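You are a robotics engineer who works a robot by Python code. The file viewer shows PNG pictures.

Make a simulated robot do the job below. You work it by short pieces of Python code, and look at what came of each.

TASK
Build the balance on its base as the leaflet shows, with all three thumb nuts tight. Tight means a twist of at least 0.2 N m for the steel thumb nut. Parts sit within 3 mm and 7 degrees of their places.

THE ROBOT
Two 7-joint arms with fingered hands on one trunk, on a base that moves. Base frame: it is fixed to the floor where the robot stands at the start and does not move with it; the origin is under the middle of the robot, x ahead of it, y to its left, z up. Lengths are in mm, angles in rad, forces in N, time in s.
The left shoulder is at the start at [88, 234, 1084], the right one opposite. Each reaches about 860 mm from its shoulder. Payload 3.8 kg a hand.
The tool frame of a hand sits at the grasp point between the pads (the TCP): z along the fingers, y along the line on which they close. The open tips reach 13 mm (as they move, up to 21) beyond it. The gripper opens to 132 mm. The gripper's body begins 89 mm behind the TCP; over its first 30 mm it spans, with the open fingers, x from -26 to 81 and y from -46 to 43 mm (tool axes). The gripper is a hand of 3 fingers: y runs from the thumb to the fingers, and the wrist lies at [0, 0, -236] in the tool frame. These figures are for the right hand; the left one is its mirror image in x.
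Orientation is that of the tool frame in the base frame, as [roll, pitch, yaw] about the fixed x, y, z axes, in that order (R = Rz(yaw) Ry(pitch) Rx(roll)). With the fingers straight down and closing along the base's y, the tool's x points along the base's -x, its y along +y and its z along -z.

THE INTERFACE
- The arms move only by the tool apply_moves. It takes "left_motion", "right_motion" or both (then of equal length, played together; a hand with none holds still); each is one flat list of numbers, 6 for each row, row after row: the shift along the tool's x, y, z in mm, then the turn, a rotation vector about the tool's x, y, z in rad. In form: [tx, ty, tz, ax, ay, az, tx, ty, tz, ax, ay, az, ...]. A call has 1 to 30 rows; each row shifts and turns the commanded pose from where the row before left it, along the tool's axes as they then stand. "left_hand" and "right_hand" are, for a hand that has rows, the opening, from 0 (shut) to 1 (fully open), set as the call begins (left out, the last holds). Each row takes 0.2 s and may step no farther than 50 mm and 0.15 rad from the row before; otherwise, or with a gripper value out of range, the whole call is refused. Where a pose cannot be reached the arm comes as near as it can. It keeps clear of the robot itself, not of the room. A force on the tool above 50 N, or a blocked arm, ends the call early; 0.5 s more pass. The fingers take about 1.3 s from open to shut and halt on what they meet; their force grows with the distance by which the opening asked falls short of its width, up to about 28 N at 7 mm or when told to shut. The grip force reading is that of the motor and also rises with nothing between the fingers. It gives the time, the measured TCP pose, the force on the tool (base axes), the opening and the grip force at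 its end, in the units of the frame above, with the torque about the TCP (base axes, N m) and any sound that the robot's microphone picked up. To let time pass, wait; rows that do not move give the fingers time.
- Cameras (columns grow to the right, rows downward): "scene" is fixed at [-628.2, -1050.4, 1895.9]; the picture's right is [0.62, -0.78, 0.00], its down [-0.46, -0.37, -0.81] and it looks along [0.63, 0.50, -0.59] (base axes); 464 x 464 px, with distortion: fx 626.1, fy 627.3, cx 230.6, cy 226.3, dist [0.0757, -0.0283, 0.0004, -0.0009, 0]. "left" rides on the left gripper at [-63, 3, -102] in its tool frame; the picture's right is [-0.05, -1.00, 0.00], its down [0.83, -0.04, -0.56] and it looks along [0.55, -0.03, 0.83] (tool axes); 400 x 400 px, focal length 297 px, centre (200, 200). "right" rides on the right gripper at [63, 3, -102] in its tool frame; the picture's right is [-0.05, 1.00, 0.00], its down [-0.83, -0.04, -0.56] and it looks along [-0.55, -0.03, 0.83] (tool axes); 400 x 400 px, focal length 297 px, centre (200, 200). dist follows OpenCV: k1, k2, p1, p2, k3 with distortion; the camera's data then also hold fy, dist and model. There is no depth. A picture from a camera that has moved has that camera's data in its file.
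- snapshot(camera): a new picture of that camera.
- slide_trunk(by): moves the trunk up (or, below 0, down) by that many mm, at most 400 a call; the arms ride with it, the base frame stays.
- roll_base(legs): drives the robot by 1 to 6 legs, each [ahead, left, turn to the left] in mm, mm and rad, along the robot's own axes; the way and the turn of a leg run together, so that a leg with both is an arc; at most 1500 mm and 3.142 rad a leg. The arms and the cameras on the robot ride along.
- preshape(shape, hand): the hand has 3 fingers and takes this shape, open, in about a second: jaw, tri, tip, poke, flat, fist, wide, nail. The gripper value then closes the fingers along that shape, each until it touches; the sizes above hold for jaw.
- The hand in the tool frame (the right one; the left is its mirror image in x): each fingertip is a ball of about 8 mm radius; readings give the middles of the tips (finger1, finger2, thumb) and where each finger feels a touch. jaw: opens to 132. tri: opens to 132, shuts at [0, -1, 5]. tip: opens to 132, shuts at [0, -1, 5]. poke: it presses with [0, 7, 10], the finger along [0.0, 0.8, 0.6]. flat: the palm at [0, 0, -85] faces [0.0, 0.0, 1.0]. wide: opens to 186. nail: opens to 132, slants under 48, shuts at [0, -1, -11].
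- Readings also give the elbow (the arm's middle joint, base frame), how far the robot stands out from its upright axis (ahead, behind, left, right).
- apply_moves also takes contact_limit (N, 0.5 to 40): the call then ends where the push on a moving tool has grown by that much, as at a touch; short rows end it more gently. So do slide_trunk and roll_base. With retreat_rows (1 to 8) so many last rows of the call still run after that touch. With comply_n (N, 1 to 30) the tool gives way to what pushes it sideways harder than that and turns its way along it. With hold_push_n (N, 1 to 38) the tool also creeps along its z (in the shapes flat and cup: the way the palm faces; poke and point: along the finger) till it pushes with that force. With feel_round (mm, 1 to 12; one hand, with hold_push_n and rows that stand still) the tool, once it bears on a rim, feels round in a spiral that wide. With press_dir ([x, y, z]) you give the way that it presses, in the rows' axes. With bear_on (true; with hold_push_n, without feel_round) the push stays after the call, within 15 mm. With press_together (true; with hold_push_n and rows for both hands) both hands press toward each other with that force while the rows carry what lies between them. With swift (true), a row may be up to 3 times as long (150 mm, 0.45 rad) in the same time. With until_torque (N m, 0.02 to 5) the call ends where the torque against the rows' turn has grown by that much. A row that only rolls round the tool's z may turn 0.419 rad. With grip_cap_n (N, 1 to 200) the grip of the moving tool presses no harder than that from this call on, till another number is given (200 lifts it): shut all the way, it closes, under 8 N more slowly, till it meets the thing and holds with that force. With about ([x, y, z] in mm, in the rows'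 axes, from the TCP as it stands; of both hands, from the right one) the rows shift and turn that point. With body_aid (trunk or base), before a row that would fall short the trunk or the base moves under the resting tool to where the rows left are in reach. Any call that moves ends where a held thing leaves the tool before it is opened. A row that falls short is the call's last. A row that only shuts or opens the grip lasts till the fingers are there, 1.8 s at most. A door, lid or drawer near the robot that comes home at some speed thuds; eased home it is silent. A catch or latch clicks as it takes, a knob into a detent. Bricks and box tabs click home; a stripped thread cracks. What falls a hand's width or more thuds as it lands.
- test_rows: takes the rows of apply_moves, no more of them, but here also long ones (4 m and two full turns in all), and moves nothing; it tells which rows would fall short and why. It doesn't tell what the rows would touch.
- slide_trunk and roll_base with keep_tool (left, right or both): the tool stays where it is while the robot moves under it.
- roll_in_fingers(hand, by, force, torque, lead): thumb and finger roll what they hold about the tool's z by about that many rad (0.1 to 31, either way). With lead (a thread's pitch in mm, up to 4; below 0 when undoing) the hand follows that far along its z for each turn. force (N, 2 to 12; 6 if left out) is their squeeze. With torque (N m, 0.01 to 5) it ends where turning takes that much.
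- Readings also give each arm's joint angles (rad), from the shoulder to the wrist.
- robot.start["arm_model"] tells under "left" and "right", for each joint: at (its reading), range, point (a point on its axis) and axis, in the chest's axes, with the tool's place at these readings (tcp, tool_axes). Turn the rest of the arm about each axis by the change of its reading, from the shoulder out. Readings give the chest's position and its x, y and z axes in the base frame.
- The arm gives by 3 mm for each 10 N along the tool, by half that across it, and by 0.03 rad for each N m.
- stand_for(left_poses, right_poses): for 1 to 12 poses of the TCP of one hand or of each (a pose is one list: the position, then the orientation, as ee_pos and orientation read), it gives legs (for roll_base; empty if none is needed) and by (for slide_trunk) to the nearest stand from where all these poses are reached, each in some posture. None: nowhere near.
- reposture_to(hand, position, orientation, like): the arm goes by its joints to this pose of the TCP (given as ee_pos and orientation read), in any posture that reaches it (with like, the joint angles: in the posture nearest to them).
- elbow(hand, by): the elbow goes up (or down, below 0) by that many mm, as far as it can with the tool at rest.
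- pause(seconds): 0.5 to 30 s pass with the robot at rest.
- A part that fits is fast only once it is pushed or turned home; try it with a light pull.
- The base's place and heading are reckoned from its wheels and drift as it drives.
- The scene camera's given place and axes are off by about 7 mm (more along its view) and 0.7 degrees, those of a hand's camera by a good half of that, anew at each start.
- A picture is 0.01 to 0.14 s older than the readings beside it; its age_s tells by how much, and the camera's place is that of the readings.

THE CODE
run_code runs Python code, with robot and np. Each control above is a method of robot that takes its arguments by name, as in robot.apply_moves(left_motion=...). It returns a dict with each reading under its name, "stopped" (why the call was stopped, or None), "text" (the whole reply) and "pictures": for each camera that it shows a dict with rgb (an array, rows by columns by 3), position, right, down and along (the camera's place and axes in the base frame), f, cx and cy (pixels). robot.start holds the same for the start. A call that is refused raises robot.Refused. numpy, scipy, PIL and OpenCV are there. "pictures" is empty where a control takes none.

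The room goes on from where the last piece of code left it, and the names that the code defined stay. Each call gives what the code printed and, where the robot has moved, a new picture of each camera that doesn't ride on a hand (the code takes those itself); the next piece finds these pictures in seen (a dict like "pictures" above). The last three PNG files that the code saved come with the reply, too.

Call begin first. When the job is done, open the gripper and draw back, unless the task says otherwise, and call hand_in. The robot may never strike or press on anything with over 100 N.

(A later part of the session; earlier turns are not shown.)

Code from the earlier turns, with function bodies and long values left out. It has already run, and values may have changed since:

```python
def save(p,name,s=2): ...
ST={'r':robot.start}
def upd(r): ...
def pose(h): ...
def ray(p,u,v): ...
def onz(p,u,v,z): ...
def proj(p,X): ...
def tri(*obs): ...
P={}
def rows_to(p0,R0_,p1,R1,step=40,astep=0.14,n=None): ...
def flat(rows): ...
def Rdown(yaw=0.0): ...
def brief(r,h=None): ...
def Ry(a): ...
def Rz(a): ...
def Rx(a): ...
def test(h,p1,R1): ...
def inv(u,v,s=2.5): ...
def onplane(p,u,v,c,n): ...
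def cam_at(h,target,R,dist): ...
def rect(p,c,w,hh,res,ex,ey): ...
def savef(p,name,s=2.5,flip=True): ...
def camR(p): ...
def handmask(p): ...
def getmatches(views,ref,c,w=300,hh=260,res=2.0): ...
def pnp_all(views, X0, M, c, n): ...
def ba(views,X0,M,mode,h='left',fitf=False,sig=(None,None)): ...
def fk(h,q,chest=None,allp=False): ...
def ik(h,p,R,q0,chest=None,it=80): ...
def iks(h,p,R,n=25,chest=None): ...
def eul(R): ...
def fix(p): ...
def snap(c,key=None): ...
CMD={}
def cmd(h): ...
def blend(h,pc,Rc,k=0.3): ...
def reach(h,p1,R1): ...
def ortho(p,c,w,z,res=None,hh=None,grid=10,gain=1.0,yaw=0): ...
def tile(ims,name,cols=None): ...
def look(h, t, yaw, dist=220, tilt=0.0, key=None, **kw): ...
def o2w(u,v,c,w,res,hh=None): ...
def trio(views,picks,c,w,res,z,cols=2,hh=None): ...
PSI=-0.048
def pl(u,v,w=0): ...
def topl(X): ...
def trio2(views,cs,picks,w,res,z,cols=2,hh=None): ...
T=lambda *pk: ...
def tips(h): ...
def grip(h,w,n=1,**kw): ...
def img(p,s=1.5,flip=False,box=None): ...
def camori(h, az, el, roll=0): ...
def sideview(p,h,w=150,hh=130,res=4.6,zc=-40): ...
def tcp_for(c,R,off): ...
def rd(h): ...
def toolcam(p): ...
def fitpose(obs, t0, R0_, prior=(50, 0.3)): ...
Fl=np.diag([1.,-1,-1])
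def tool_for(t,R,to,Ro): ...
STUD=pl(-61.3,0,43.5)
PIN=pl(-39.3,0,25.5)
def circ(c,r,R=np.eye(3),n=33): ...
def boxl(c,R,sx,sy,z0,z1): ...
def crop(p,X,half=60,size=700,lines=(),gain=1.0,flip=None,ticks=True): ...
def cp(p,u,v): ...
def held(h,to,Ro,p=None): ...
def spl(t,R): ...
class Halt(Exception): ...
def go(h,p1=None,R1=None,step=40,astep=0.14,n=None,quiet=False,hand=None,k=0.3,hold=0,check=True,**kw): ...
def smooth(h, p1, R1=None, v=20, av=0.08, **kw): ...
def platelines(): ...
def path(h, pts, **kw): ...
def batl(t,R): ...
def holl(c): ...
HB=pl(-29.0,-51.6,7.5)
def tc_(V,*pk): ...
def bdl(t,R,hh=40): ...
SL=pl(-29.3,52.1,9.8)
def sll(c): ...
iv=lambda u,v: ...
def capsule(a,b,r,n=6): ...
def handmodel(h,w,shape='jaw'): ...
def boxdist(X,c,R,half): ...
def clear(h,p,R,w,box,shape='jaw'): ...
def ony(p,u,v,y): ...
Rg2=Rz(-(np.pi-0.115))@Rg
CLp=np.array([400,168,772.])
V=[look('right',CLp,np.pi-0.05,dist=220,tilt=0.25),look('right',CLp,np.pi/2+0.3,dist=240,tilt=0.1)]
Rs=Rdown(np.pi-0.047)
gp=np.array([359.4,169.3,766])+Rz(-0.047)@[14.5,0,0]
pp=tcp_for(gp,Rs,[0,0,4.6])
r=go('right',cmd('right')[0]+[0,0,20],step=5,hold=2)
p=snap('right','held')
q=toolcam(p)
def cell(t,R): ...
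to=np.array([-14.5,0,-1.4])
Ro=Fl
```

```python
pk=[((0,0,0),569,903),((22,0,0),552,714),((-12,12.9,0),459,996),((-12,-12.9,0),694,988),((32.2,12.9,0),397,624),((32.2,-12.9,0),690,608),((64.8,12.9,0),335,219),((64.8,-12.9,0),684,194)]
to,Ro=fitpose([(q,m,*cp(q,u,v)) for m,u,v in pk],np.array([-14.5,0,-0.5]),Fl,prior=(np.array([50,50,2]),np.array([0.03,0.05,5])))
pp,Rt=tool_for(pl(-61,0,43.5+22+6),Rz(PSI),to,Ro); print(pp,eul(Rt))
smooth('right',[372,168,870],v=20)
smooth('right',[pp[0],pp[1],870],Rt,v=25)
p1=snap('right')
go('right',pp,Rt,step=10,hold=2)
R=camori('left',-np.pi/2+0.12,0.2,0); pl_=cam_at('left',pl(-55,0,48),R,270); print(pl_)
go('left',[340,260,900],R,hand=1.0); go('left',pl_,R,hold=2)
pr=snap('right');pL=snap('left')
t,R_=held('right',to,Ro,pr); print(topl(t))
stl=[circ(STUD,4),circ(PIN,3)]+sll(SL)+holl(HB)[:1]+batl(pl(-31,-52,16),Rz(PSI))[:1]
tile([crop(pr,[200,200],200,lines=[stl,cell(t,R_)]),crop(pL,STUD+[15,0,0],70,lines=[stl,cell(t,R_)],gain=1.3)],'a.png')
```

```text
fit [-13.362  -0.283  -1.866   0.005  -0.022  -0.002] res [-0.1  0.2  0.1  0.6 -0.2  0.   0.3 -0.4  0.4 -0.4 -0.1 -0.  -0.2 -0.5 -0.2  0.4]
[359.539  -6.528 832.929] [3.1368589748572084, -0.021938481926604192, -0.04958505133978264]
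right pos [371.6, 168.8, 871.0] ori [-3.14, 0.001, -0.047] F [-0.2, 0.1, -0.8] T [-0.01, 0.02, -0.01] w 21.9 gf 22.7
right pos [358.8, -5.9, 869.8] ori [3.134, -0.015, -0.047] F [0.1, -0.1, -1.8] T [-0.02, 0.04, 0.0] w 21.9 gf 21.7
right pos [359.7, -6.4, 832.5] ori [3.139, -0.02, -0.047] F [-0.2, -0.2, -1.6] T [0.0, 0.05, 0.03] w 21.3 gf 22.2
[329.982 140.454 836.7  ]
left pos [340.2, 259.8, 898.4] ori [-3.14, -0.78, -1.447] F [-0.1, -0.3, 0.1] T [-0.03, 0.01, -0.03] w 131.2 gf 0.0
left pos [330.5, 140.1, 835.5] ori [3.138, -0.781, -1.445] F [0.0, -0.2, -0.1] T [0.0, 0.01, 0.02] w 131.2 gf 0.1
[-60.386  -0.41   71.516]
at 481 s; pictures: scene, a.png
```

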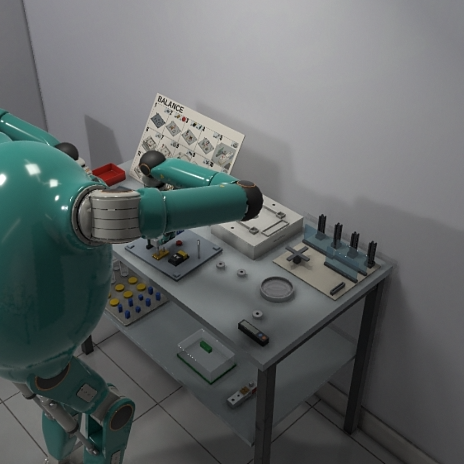

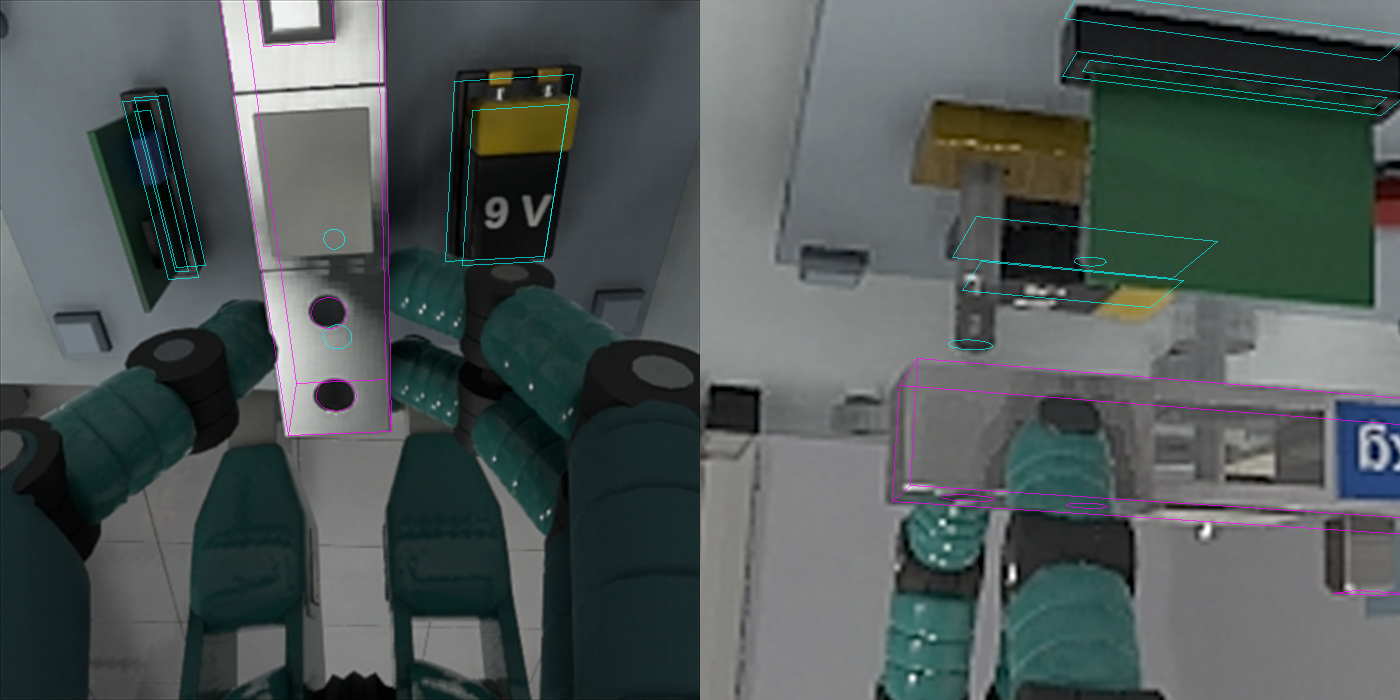

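```python
go('right',cmd('right')[0]+Rz(PSI)@[1.0,-0.4,-2],hold=1,k=0)
r=go('right',cmd('right')[0]-[0,0,20],step=2,contact_limit=3); rd('right')
pr=snap('right');pL=snap('left')
t,R_=held('right',to,Ro,pr); print(topl(t))
tile([crop(pr,[200,200],100),crop(pL,STUD+[15,0,0],70,gain=1.3)],'a.png')
```

```text
right pos [360.7, -7.6, 830.6] ori [3.139, -0.02, -0.047] F [-0.3, 0.4, -1.4] T [-0.01, 0.05, -0.03] w 21.3 gf 22.2
right pos [361.3, -7.9, 809.6] ori [3.139, -0.02, -0.047] F [0.9, -0.2, -0.6] T [0.0, 0.04, -0.02] w 21.3 gf 22.6
tips [[11.9, 18.8, 5.2], [-11.6, 18.0, 5.8], [-0.2, -18.8, 3.9]] touch [[12.2, 12.2, 4.9], [-11.8, 12.1, 5.3], [0.2, -13.7, 4.2]] w 21.3 gf 22.6 F [0.9, -0.2, -0.6] T [0.0, 0.04, -0.02] pos [361.3, -7.9, 809.6]
[-59.432  -0.759  48.231]
at 484 s; pictures: scene, a.png
```

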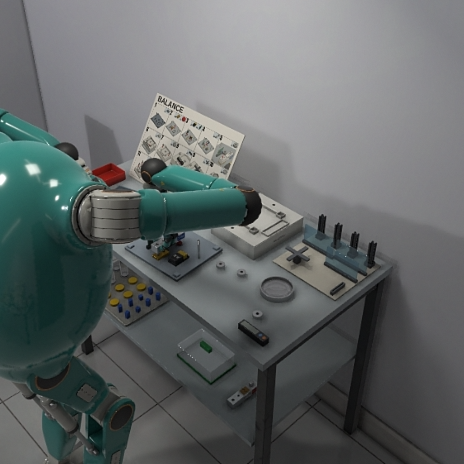

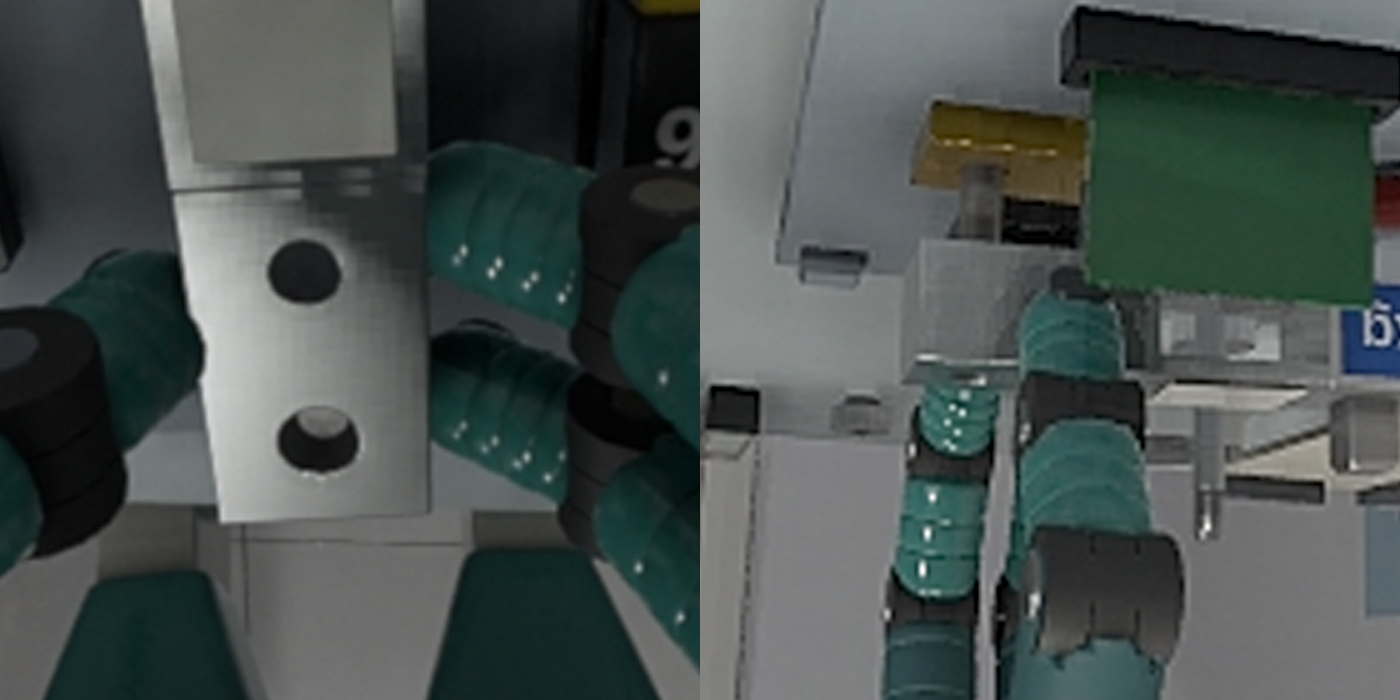

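```python
r=go('right',cmd('right')[0]-[0,0,23],step=2,contact_limit=5); rd('right')
pr=snap('right');pL=snap('left')
t,R_=held('right',to,Ro,pr); print(topl(t))
tile([crop(pr,[200,200],100),crop(pL,STUD+[15,0,-10],70,gain=1.3)],'a.png')
```

```text
right pos [361.2, -5.8, 792.5] ori [3.139, -0.022, -0.047] F [0.5, -0.7, 0.9] T [-0.04, 0.0, 0.01] w 21.3 gf 21.5
STOPPED: stopped in row 12 (right hand): the force on the tool changed by as much as was asked; the commanded pose now lies on the row's line, as far along as the tool got
tips [[12.7, 16.7, 5.4], [-11.6, 18.0, 5.8], [-0.2, -19.4, 4.6]] touch [[11.8, 11.9, 5.2], [-11.9, 12.3, 5.4], [0.4, -13.7, 3.1]] w 21.3 gf 21.5 F [0.5, -0.7, 0.9] T [-0.04, 0.0, 0.01] pos [361.2, -5.8, 792.5]
  > stopped in row 12 (right hand): the force on the tool changed by as much as was asked; the commanded pose now lies on the row's line, as far along as the tool got
[-59.344  -0.395  30.986]
at 487 s; pictures: scene, a.png
```

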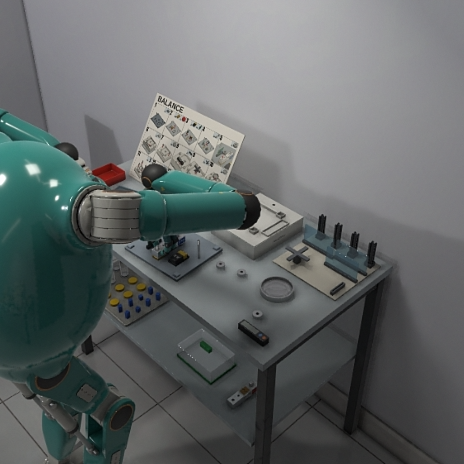

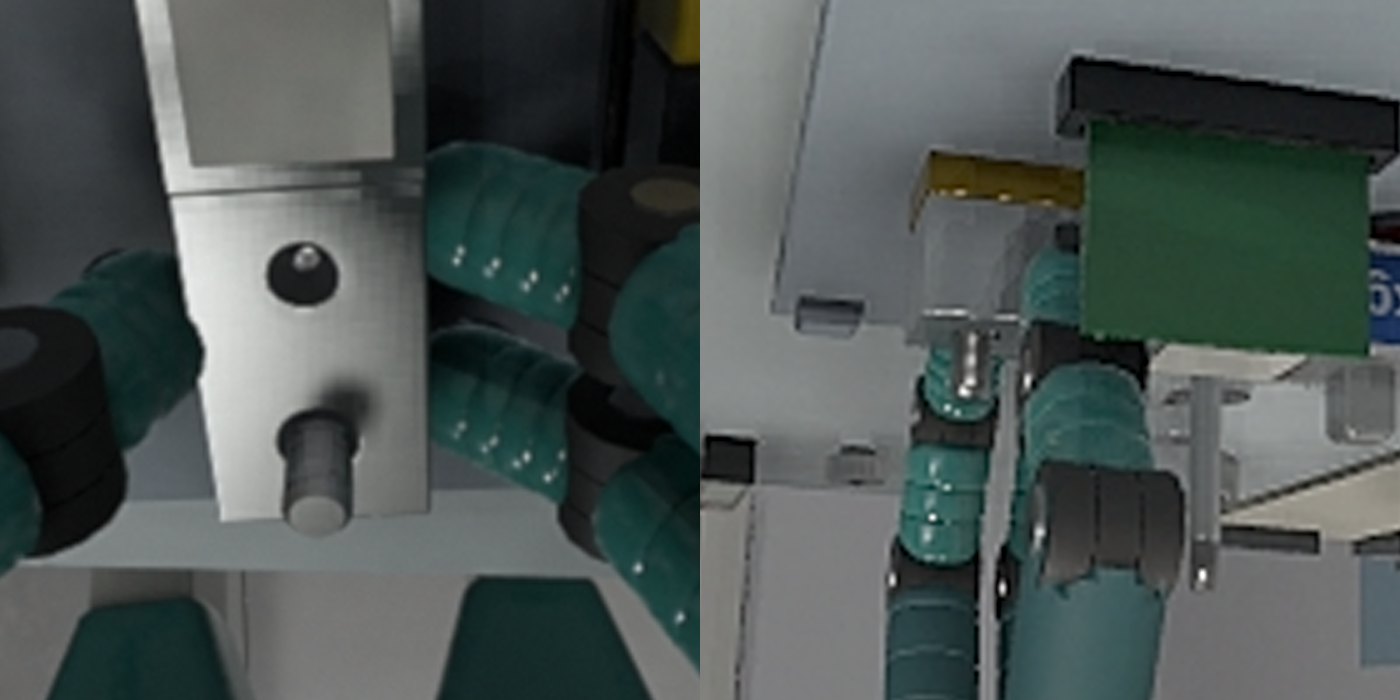

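```python
r=grip('right',32,n=2); rd('right')
go('right',cmd('right')[0]+[0,0,80],step=12,hold=1)
pr=snap('right');pL=snap('left')
ims=[crop(pr,STUD+[30,0,-10],110),crop(pL,STUD+[35,0,-10],80,gain=1.3)]
go('right',[440,-190,880],Rdown(np.pi),hand=1.0)
NV=[look('right',[442,-197,760],np.pi/2,dist=190,tilt=-0.2)]
ims.append(crop(NV[0],[200,200],110))
NV.append(look('right',[342,-367,760],np.pi/2,dist=190,tilt=-0.2))
ims.append(crop(NV[1],[200,200],110))
tile(ims,'a.png',2)
```

```text
tips [[11.6, 22.9, 5.8], [-11.7, 24.2, 5.1], [0.3, -25.3, 4.4]] touch None w 32.2 gf 0.0 F [0.1, -0.9, 0.2] T [0.02, 0.0, 0.0] pos [361.2, -5.8, 792.3]
right pos [361.8, -7.0, 871.4] ori [3.138, -0.023, -0.049] F [0.6, -0.2, -0.1] T [0.0, 0.0, 0.02] w 32.7 gf 0.1
right pos [440.9, -191.3, 879.9] ori [-3.14, -0.001, -0.007] F [1.0, -0.8, -0.3] T [0.01, -0.03, -0.01] w 130.3 gf 0.0
at 496 s; pictures: scene, a.png
```

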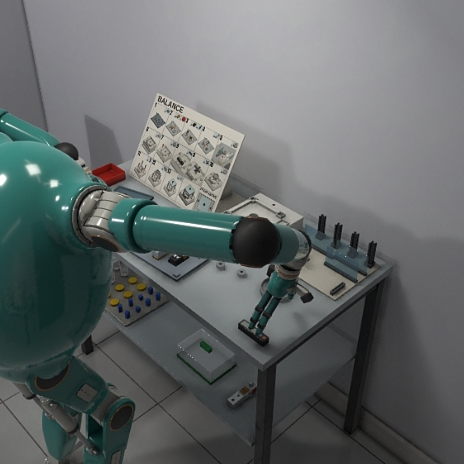

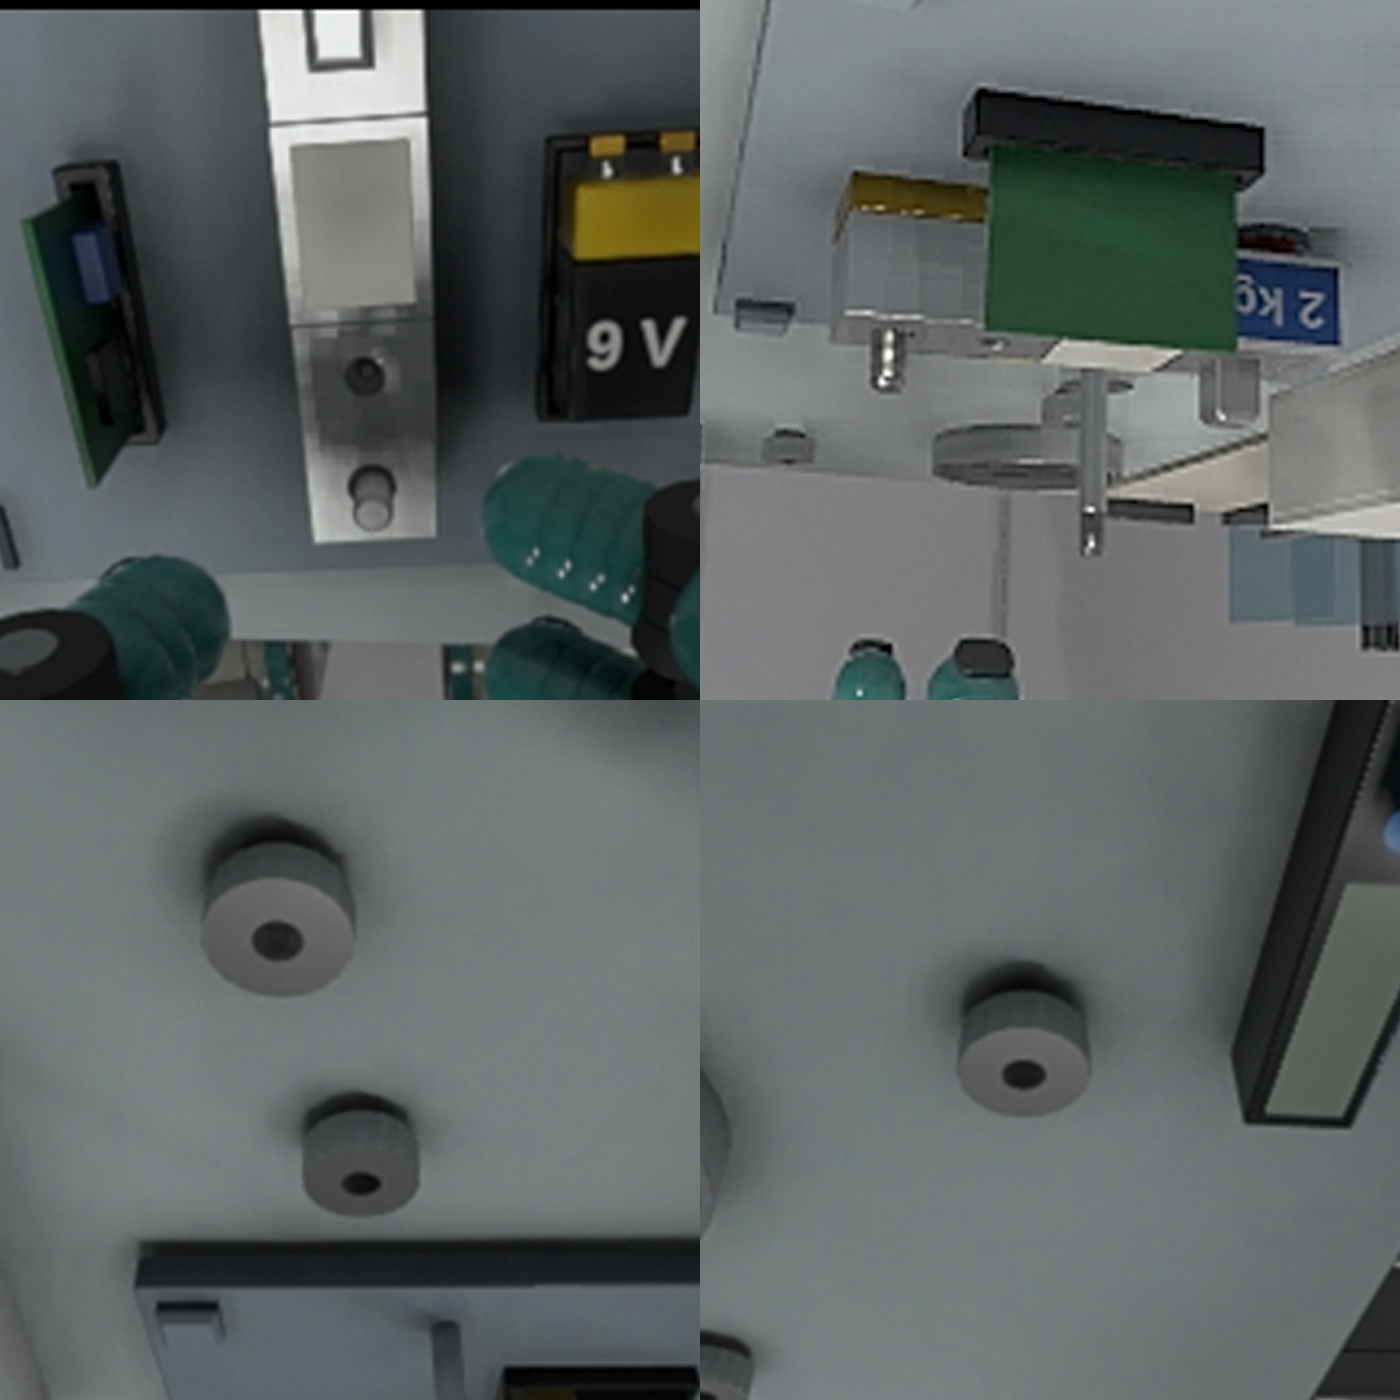

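```python
go('left',[400,260,930],camori('left',-np.pi/2,0.5,0))
go('right',[380,-367,860],Rdown(np.pi))
r=upd(robot.preshape(shape='tip',hand='right'))
Rs=Rdown(np.pi)
go('right',[344,-367,815],Rs,hand=38/132,hold=5)
p1=snap('right')
go('right',[343.5,-367,795],Rs,hold=2)
p2=snap('right')
tile([ortho(p,[343,-367],50,764,res=12,grid=5,gain=1.3) for p in [p1,p2]],'a.png')
```

```text
left pos [399.7, 259.2, 929.8] ori [-3.141, -0.48, -1.57] F [-0.9, 0.0, 0.2] T [-0.03, 0.0, 0.01] w 131.2 gf 0.0
right pos [379.4, -366.8, 860.7] ori [3.141, 0.003, 0.005] F [1.0, 0.4, 1.2] T [-0.02, 0.01, -0.04] w 130.4 gf 0.0
right pos [345.0, -367.1, 815.1] ori [3.139, 0.004, 0.001] F [-0.5, 0.9, 0.0] T [0.01, 0.02, 0.04] w 42.4 gf 5.8
right pos [342.5, -367.0, 794.7] ori [3.141, 0.004, 0.003] F [-0.8, 0.9, -0.8] T [0.04, 0.01, 0.01] w 36.5 gf 0.0
at 504 s; pictures: scene, a.png
```

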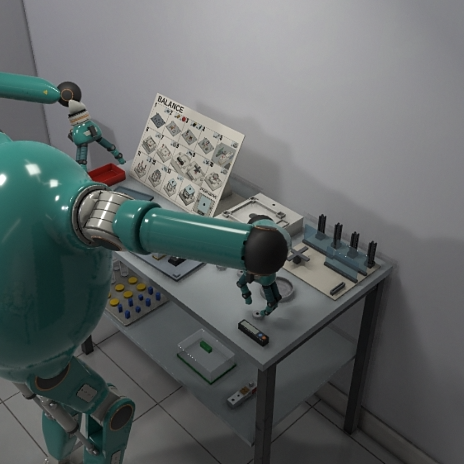

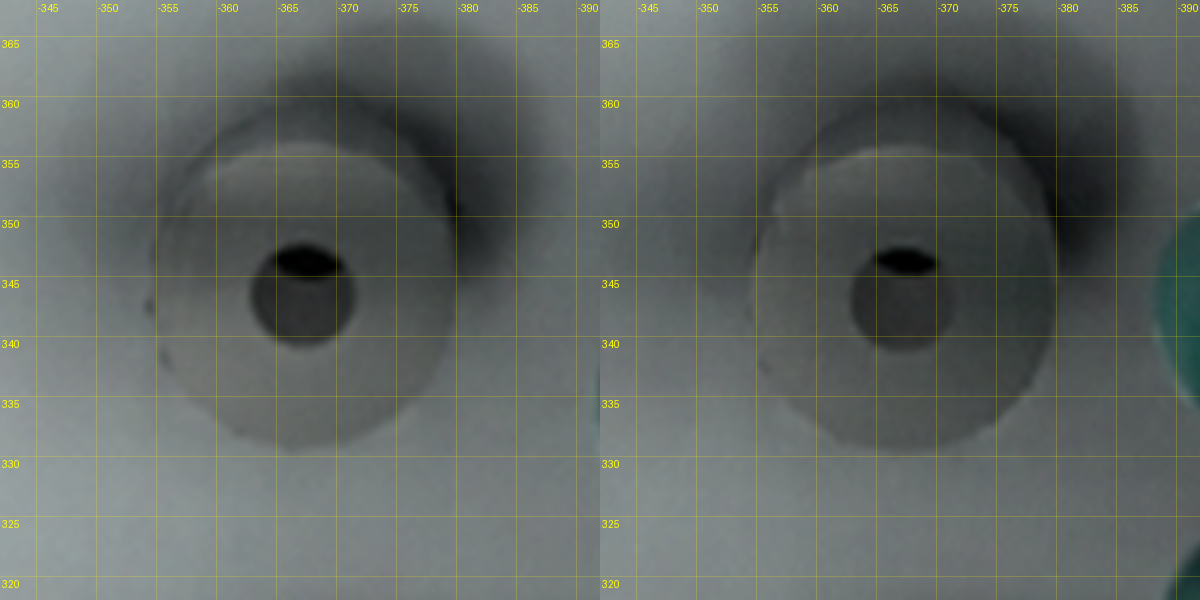

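```python
def pick_nut(h,xy,Rs,cap=10):
    pp=tcp_for([xy[0],xy[1],765.3],Rs,[0,1.0,0])
    go(h,pp+[0,0,14],Rs,step=10,hold=1,quiet=True)
    r=go(h,pp,Rs,step=3,contact_limit=3)
    r=grip(h,0,n=4,grip_cap_n=5); rd(h)
    r=grip(h,0,n=3,grip_cap_n=cap); rd(h)
    r=go(h,cmd(h)[0]+[0,0,15],step=4,hold=2); rd(h)
    return snap(h,'held')
p=pick_nut('right',(343.2,-367.2),Rs); q=toolcam(p)
def nutl(t,R=Fl): return [circ(t,12.8,R),circ(t,4.4,R),circ(t+R@[0,0,-10],12.8,R)]
to=np.array([0,1.3,1.0]); Ro=Fl
tile([crop(q,[0,1,3],60,size=900,lines=[nutl(to)],gain=1.3)],'a.png')
```

```text
right pos [343.1, -365.9, 764.9] ori [3.139, 0.004, 0.001] F [0.3, -0.1, -1.9] T [-0.02, 0.0, -0.02] w 36.4 gf 0.1
tips [[11.9, 16.7, 4.7], [-11.5, 17.3, 6.2], [-0.3, -16.9, 4.0]] touch [[7.8, 12.1, 4.8], [-8.3, 11.8, 5.3], [-0.2, -9.8, 4.1]] w 16.8 gf 3.9 F [-0.7, 0.1, -0.3] T [-0.01, -0.01, -0.03] pos [343.1, -365.8, 765.0]
tips [[11.9, 16.7, 4.7], [-12.0, 16.6, 4.3], [-0.3, -16.9, 4.0]] touch [[8.8, 11.0, 5.2], [-8.7, 12.6, 4.8], [-0.7, -10.5, 4.6]] w 15.7 gf 8.3 F [0.3, 0.3, -0.6] T [-0.05, 0.01, -0.05] pos [343.1, -365.8, 765.0]
right pos [342.9, -366.5, 780.5] ori [3.139, 0.004, 0.003] F [0.5, 0.0, -1.4] T [0.01, -0.02, 0.04] w 15.6 gf 7.8
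tips [[11.9, 16.7, 4.7], [-12.0, 16.6, 4.3], [-0.3, -16.9, 4.0]] touch [[8.8, 10.7, 5.7], [-9.3, 11.8, 4.6], [0.5, -11.2, 5.3]] w 15.6 gf 7.8 F [0.5, 0.0, -1.4] T [0.01, -0.02, 0.04] pos [342.9, -366.5, 780.5]
at 510 s; pictures: scene, a.png
```

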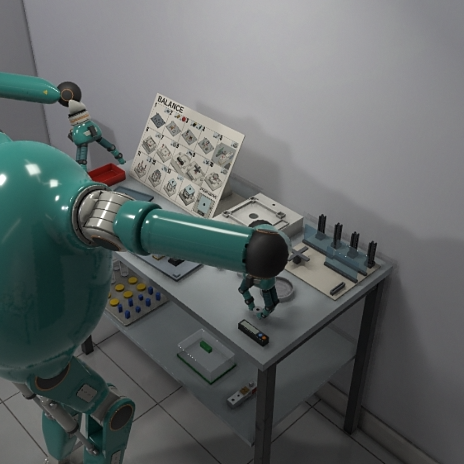

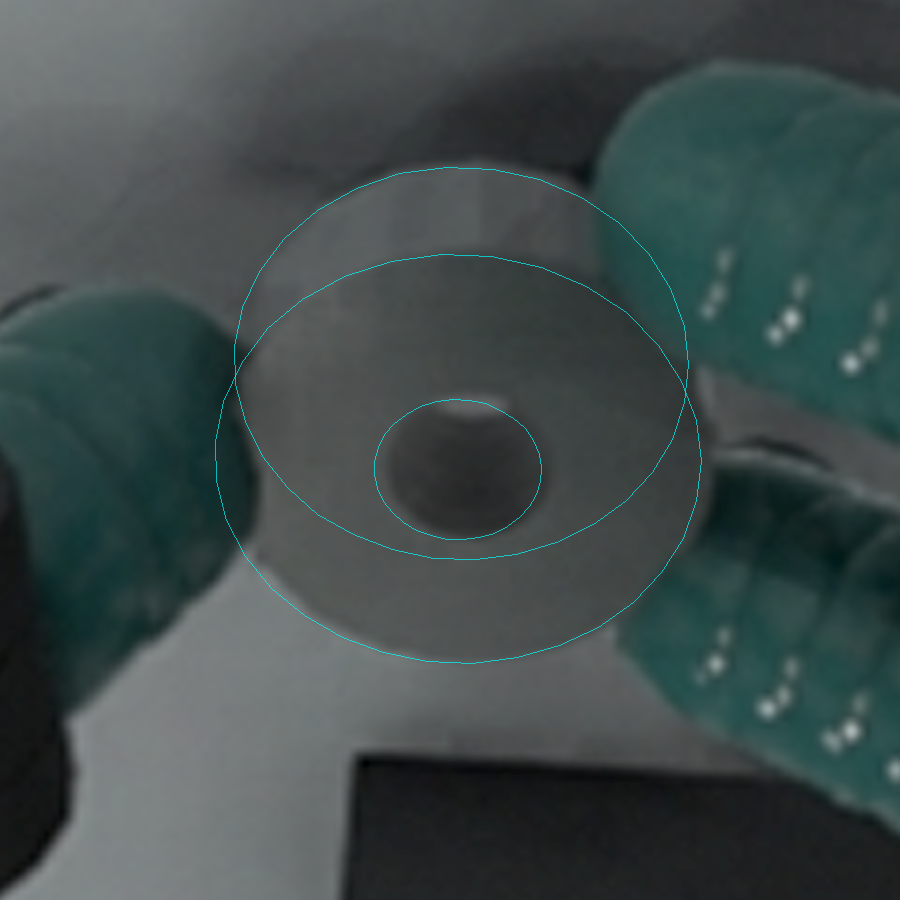

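```python
to=np.array([0.2,1.85,1.0])
STUD=pl(-60.2,-0.6,43.5)
Rt=Rdown(np.pi+PSI)
pp=tcp_for(STUD+[0,0,14+6],Rt,to)
smooth('right',[350,-360,860],v=20)
smooth('right',[pp[0],pp[1],860],Rt,v=30)
p0=snap('right')
go('right',pp,Rt,step=10,hold=2)
R=camori('left',-np.pi/2+0.2,0.15,0); pl_=cam_at('left',pl(-58,0,46),R,240); print(pl_)
go('left',[330,230,870],R); go('left',pl_,R,hold=2)
pr=snap('right');pL=snap('left')
t,R_=held('right',to,Fl,pr); print(topl(t))
stl=[circ(STUD,4),circ(STUD-[0,0,13.5],4.75),circ(STUD+Rz(PSI)@[22,0,-13.5],3.75)]
NL=lambda t,R_: nutl(t,R_)+[circ(t-[0,0,14],8)]
tile([crop(p0,STUD,60,lines=[stl]),crop(pr,STUD,80,lines=[stl,NL(t,R_)]),crop(pL,STUD,40,lines=[stl,NL(t,R_)],gain=1.3),crop(pL,STUD,40,gain=1.3)],'a.png',2)
```

```text
right pos [349.5, -359.6, 859.3] ori [3.139, 0.004, 0.003] F [0.4, 0.8, -0.2] T [-0.01, 0.02, 0.02] w 15.6 gf 8.5
right pos [347.5, -4.4, 859.4] ori [-3.135, -0.006, -0.052] F [-0.3, -1.0, 0.9] T [-0.03, 0.04, -0.02] w 16.1 gf 6.5
right pos [348.3, -4.1, 828.4] ori [-3.135, -0.006, -0.052] F [-0.2, -0.2, -0.5] T [0.0, 0.01, 0.01] w 15.3 gf 7.6
[321.854 110.539 822.801]
left pos [329.4, 229.6, 869.1] ori [3.14, -0.836, -1.364] F [0.5, -0.3, -0.6] T [0.01, 0.01, 0.0] w 131.2 gf 0.1
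left pos [321.1, 110.9, 822.8] ori [3.136, -0.829, -1.364] F [-0.1, 0.5, 0.5] T [-0.03, -0.01, 0.0] w 131.2 gf 0.0
[-59.14   -0.733  63.882]
at 520 s; pictures: scene, a.png
```

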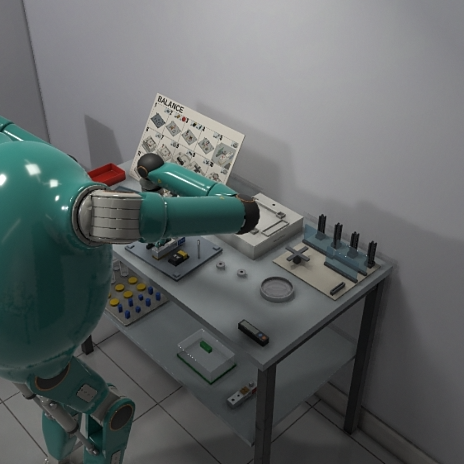

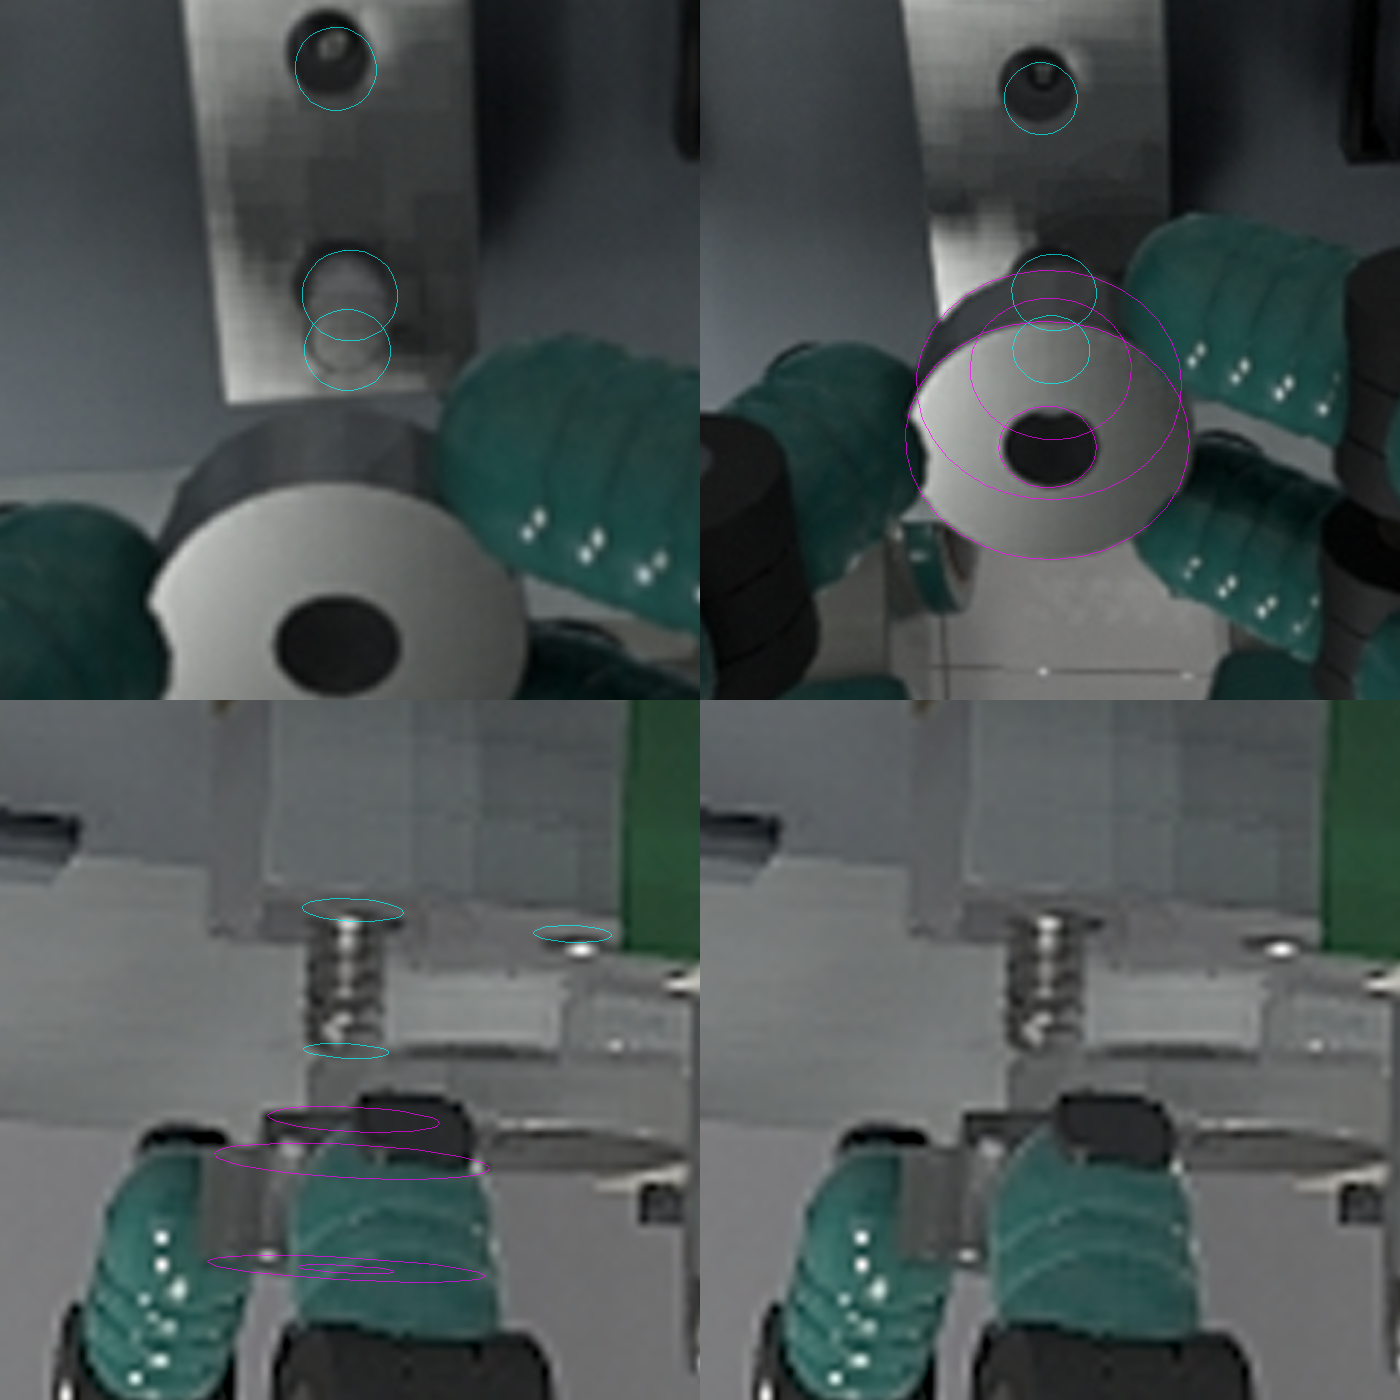

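```python
go('right',cmd('right')[0]+Rz(PSI)@[0.2,0.4,-2],hold=1,k=0)
r=go('right',cmd('right')[0]-[0,0,14],step=1.5,contact_limit=2.5); rd('right')
pr=snap('right');pL=snap('left')
t,R_=held('right',to,Fl,pr); print(topl(t))
tile([crop(pr,STUD,80),crop(pL,STUD,40,gain=1.3)],'a.png',2)
```

```text
right pos [348.7, -3.8, 825.6] ori [-3.135, -0.006, -0.052] F [0.8, -0.4, -0.8] T [-0.03, 0.0, 0.0] w 15.8 gf 8.8
right pos [347.3, -2.6, 813.6] ori [-3.135, -0.006, -0.052] F [-0.6, -1.1, 1.4] T [-0.05, -0.01, 0.01] w 16.5 gf 9.7
STOPPED: stopped in row 10 (right hand): the force on the tool changed by as much as was asked; the commanded pose now lies on the row's line, as far along as the tool got
tips [[11.9, 16.7, 4.7], [-11.7, 15.7, 5.1], [-0.3, -16.9, 4.0]] touch [[9.7, 11.5, 4.4], [-9.5, 11.0, 5.6], [-0.4, -10.4, 4.0]] w 16.5 gf 9.7 F [-0.6, -1.1, 1.4] T [-0.05, -0.01, 0.01] pos [347.3, -2.6, 813.6]
  > stopped in row 10 (right hand): the force on the tool changed by as much as was asked; the commanded pose now lies on the row's line, as far along as the tool got
[-59.244  -0.209  49.14 ]
at 523 s; pictures: scene, a.png
```

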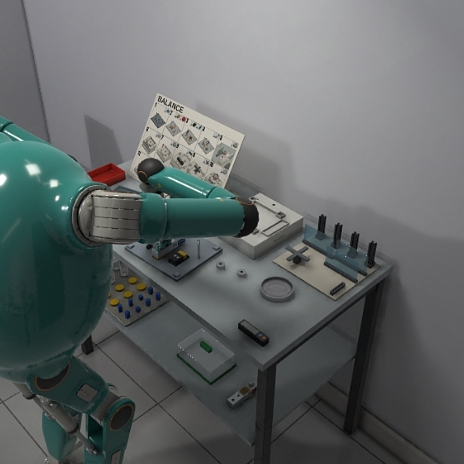

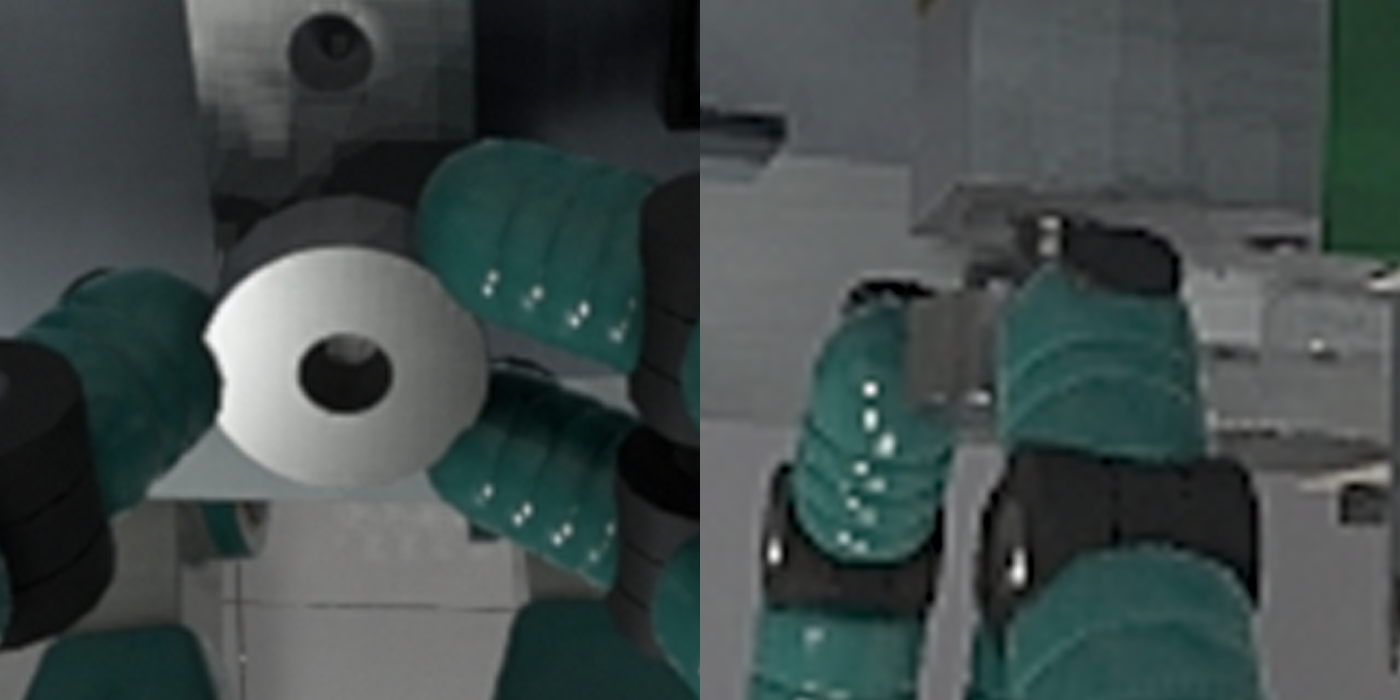

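```python
def yawof(h):
    R=pose(h)[1]; return (np.arctan2(-R[1,0],-R[0,0]))%(2*np.pi)
def turn(h,ang,step=0.25,about=(0.2,1.85,0),**kw):
    n=int(np.ceil(abs(ang)/step)); rows=[[0,0,0,0,0,ang/n]]*n
    p0,R0_=cmd(h)
    r=upd(robot.apply_moves(**{h+'_motion':flat(rows)},about=list(about),**kw)); ST['last']=r
    R1=R0_@Rz(ang); p1=p0+R0_@np.array(about)-R1@np.array(about)
    if r.get('stopped') or 'hold_push_n' in kw: CMD[h]=pose(h)
    else: blend(h,p1,R1)
    print('yaw %.2f'%yawof(h),end=' '); rd(h); return r
r=turn('right',2.3,hold_push_n=2,until_torque=0.12); print(r['text'])
pr=snap('right');pL=snap('left')
tile([crop(pr,STUD,80),crop(pL,STUD,40,gain=1.3)],'a.png',2)
```

```text
yaw 0.79 tips [[11.9, 16.7, 4.7], [-11.7, 15.7, 5.1], [-0.3, -16.9, 4.0]] touch [[8.9, 11.9, 5.2], [-9.1, 10.9, 5.4], [-0.9, -11.5, 3.5]] w 16.3 gf 9.9 F [-2.5, -1.8, 3.0] T [-0.02, 0.03, 0.0] pos [349.0, -7.9, 813.2]
clock: 525.7
left_ee_pos: [320.8, 110.8, 823.0]
left_orientation: [3.134, -0.829, -1.364]
left_force: [0.3, 0.3, 0.4]
left_torque: [0.0, -0.02, -0.03]
left_grip_width: 131.2
left_grip_force: 0.2
left_shape: jaw
left_fingertips: [[-12.4, 73.6, 4.5], [11.9, 73.2, 4.6], [-0.5, -74.2, 4.2]]
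left_joint angles: [0.941, 1.328, -1.227, 2.37, -2.068, 0.457, 1.497]
left_elbow: [199.3, 549.6, 1081.4]
right_ee_pos: [349.0, -7.9, 813.2]
right_orientation: [3.139, 0.001, -2.353]
right_force: [-2.5, -1.8, 3.0]
right_torque: [-0.02, 0.03, 0.0]
right_grip_width: 16.3
right_grip_force: 9.9
right_shape: tip
right_fingertips: [[11.9, 16.7, 4.7], [-11.7, 15.7, 5.1], [-0.3, -16.9, 4.0]]
right_touch: [[8.9, 11.9, 5.2], [-9.1, 10.9, 5.4], [-0.9, -11.5, 3.5]]
right_joint angles: [1.089, 0.494, -0.915, 2.042, -2.128, 1.936, 2.265]
right_elbow: [302.0, -287.6, 958.4]
right joints allow a turn about the tool's z of: [0.698, -5.411]
trunk travel left (down, up): [-445.0, 37.0]
robot x, y, heading: [2.0, 28.2, -0.003]
stands out: [407.0, 280.0, 586.0, 381.0]
chest position: [11.2, 29.1, 1149.5]
chest axes: [[0.9601, -0.003, -0.2796], [0.0032, 1.0, 0.0002], [0.2796, -0.001, 0.9601]]
at 526 s; pictures: scene, a.png
```

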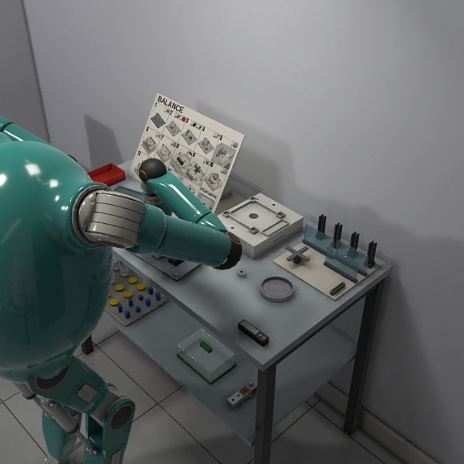

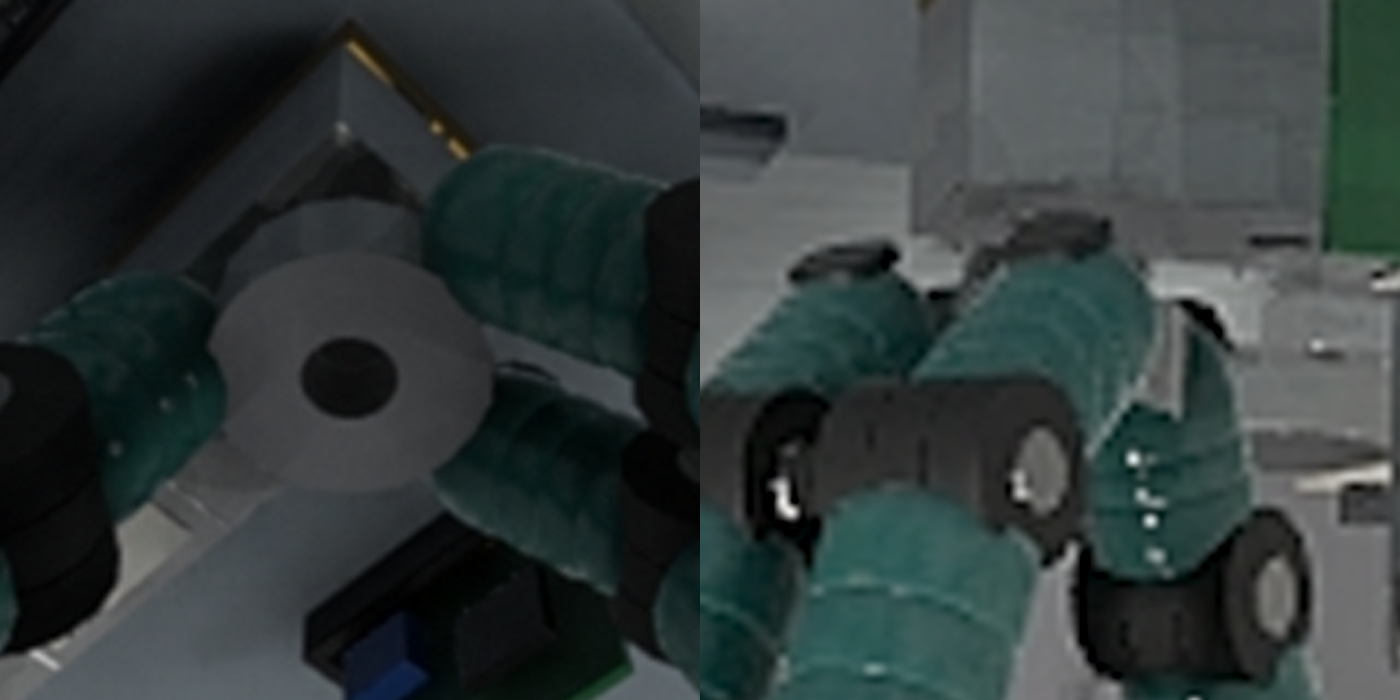

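```python
NO=np.array([0.2,1.85,0])
def stroke(h,c,y0,ang,z,tq=0.12,cap=12,push=2,step=0.3,wopen=25):
    grip(h,wopen,n=1)
    # swing back about the nut's axis
    p0,R0_=cmd(h); yc=(np.arctan2(-R0_[1,0],-R0_[0,0]))%(2*np.pi)
    da=(y0-yc)%(2*np.pi) if True else 0
    n=max(1,int(np.ceil(da/0.4)))
    r=upd(robot.apply_moves(**{h+'_motion':flat([[0,0,0,0,0,-da/n]]*n)},about=list(NO)))
    if r.get('stopped'): raise Halt(r['stopped'])
    R1=R0_@Rz(-da); blend(h,p0+R0_@NO-R1@NO,R1)
    Rt=Rdown(y0); go(h,tcp_for([c[0],c[1],z],Rt,NO),Rt,quiet=True,check=False)
    r=grip(h,0,n=2,grip_cap_n=cap); print('regrip',end=' '); rd(h)
    kw=dict(until_torque=tq)
    if push: kw['hold_push_n']=push
    return turn(h,ang,step=step,**kw)
NC=(347.4,-6.0)
r=stroke('right',NC,4.8,4.0,813.5)
pr=snap('right');pL=snap('left')
tile([crop(pr,STUD,80,gain=1.5),crop(pL,STUD,40,gain=1.3)],'a.png',2)
```

```text
regrip tips [[12.3, 16.6, 4.9], [-12.1, 17.3, 5.0], [-0.2, -16.7, 4.0]] touch [[8.3, 11.6, 5.6], [-7.1, 13.0, 4.4], [1.2, -10.5, 4.0]] w 18.8 gf 12.2 F [-1.8, -2.7, 0.6] T [-0.02, -0.01, 0.02] pos [345.3, -5.6, 811.9]
yaw 0.80 tips [[11.8, 16.7, 5.4], [-11.6, 15.4, 5.6], [-0.2, -16.7, 4.0]] touch [[8.8, 12.4, 4.8], [-7.3, 11.7, 4.8], [1.3, -11.3, 4.2]] w 18.4 gf 11.6 F [0.0, -2.4, 2.3] T [-0.02, 0.02, 0.06] pos [349.2, -6.9, 811.4]
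at 535 s; pictures: scene, a.png
```

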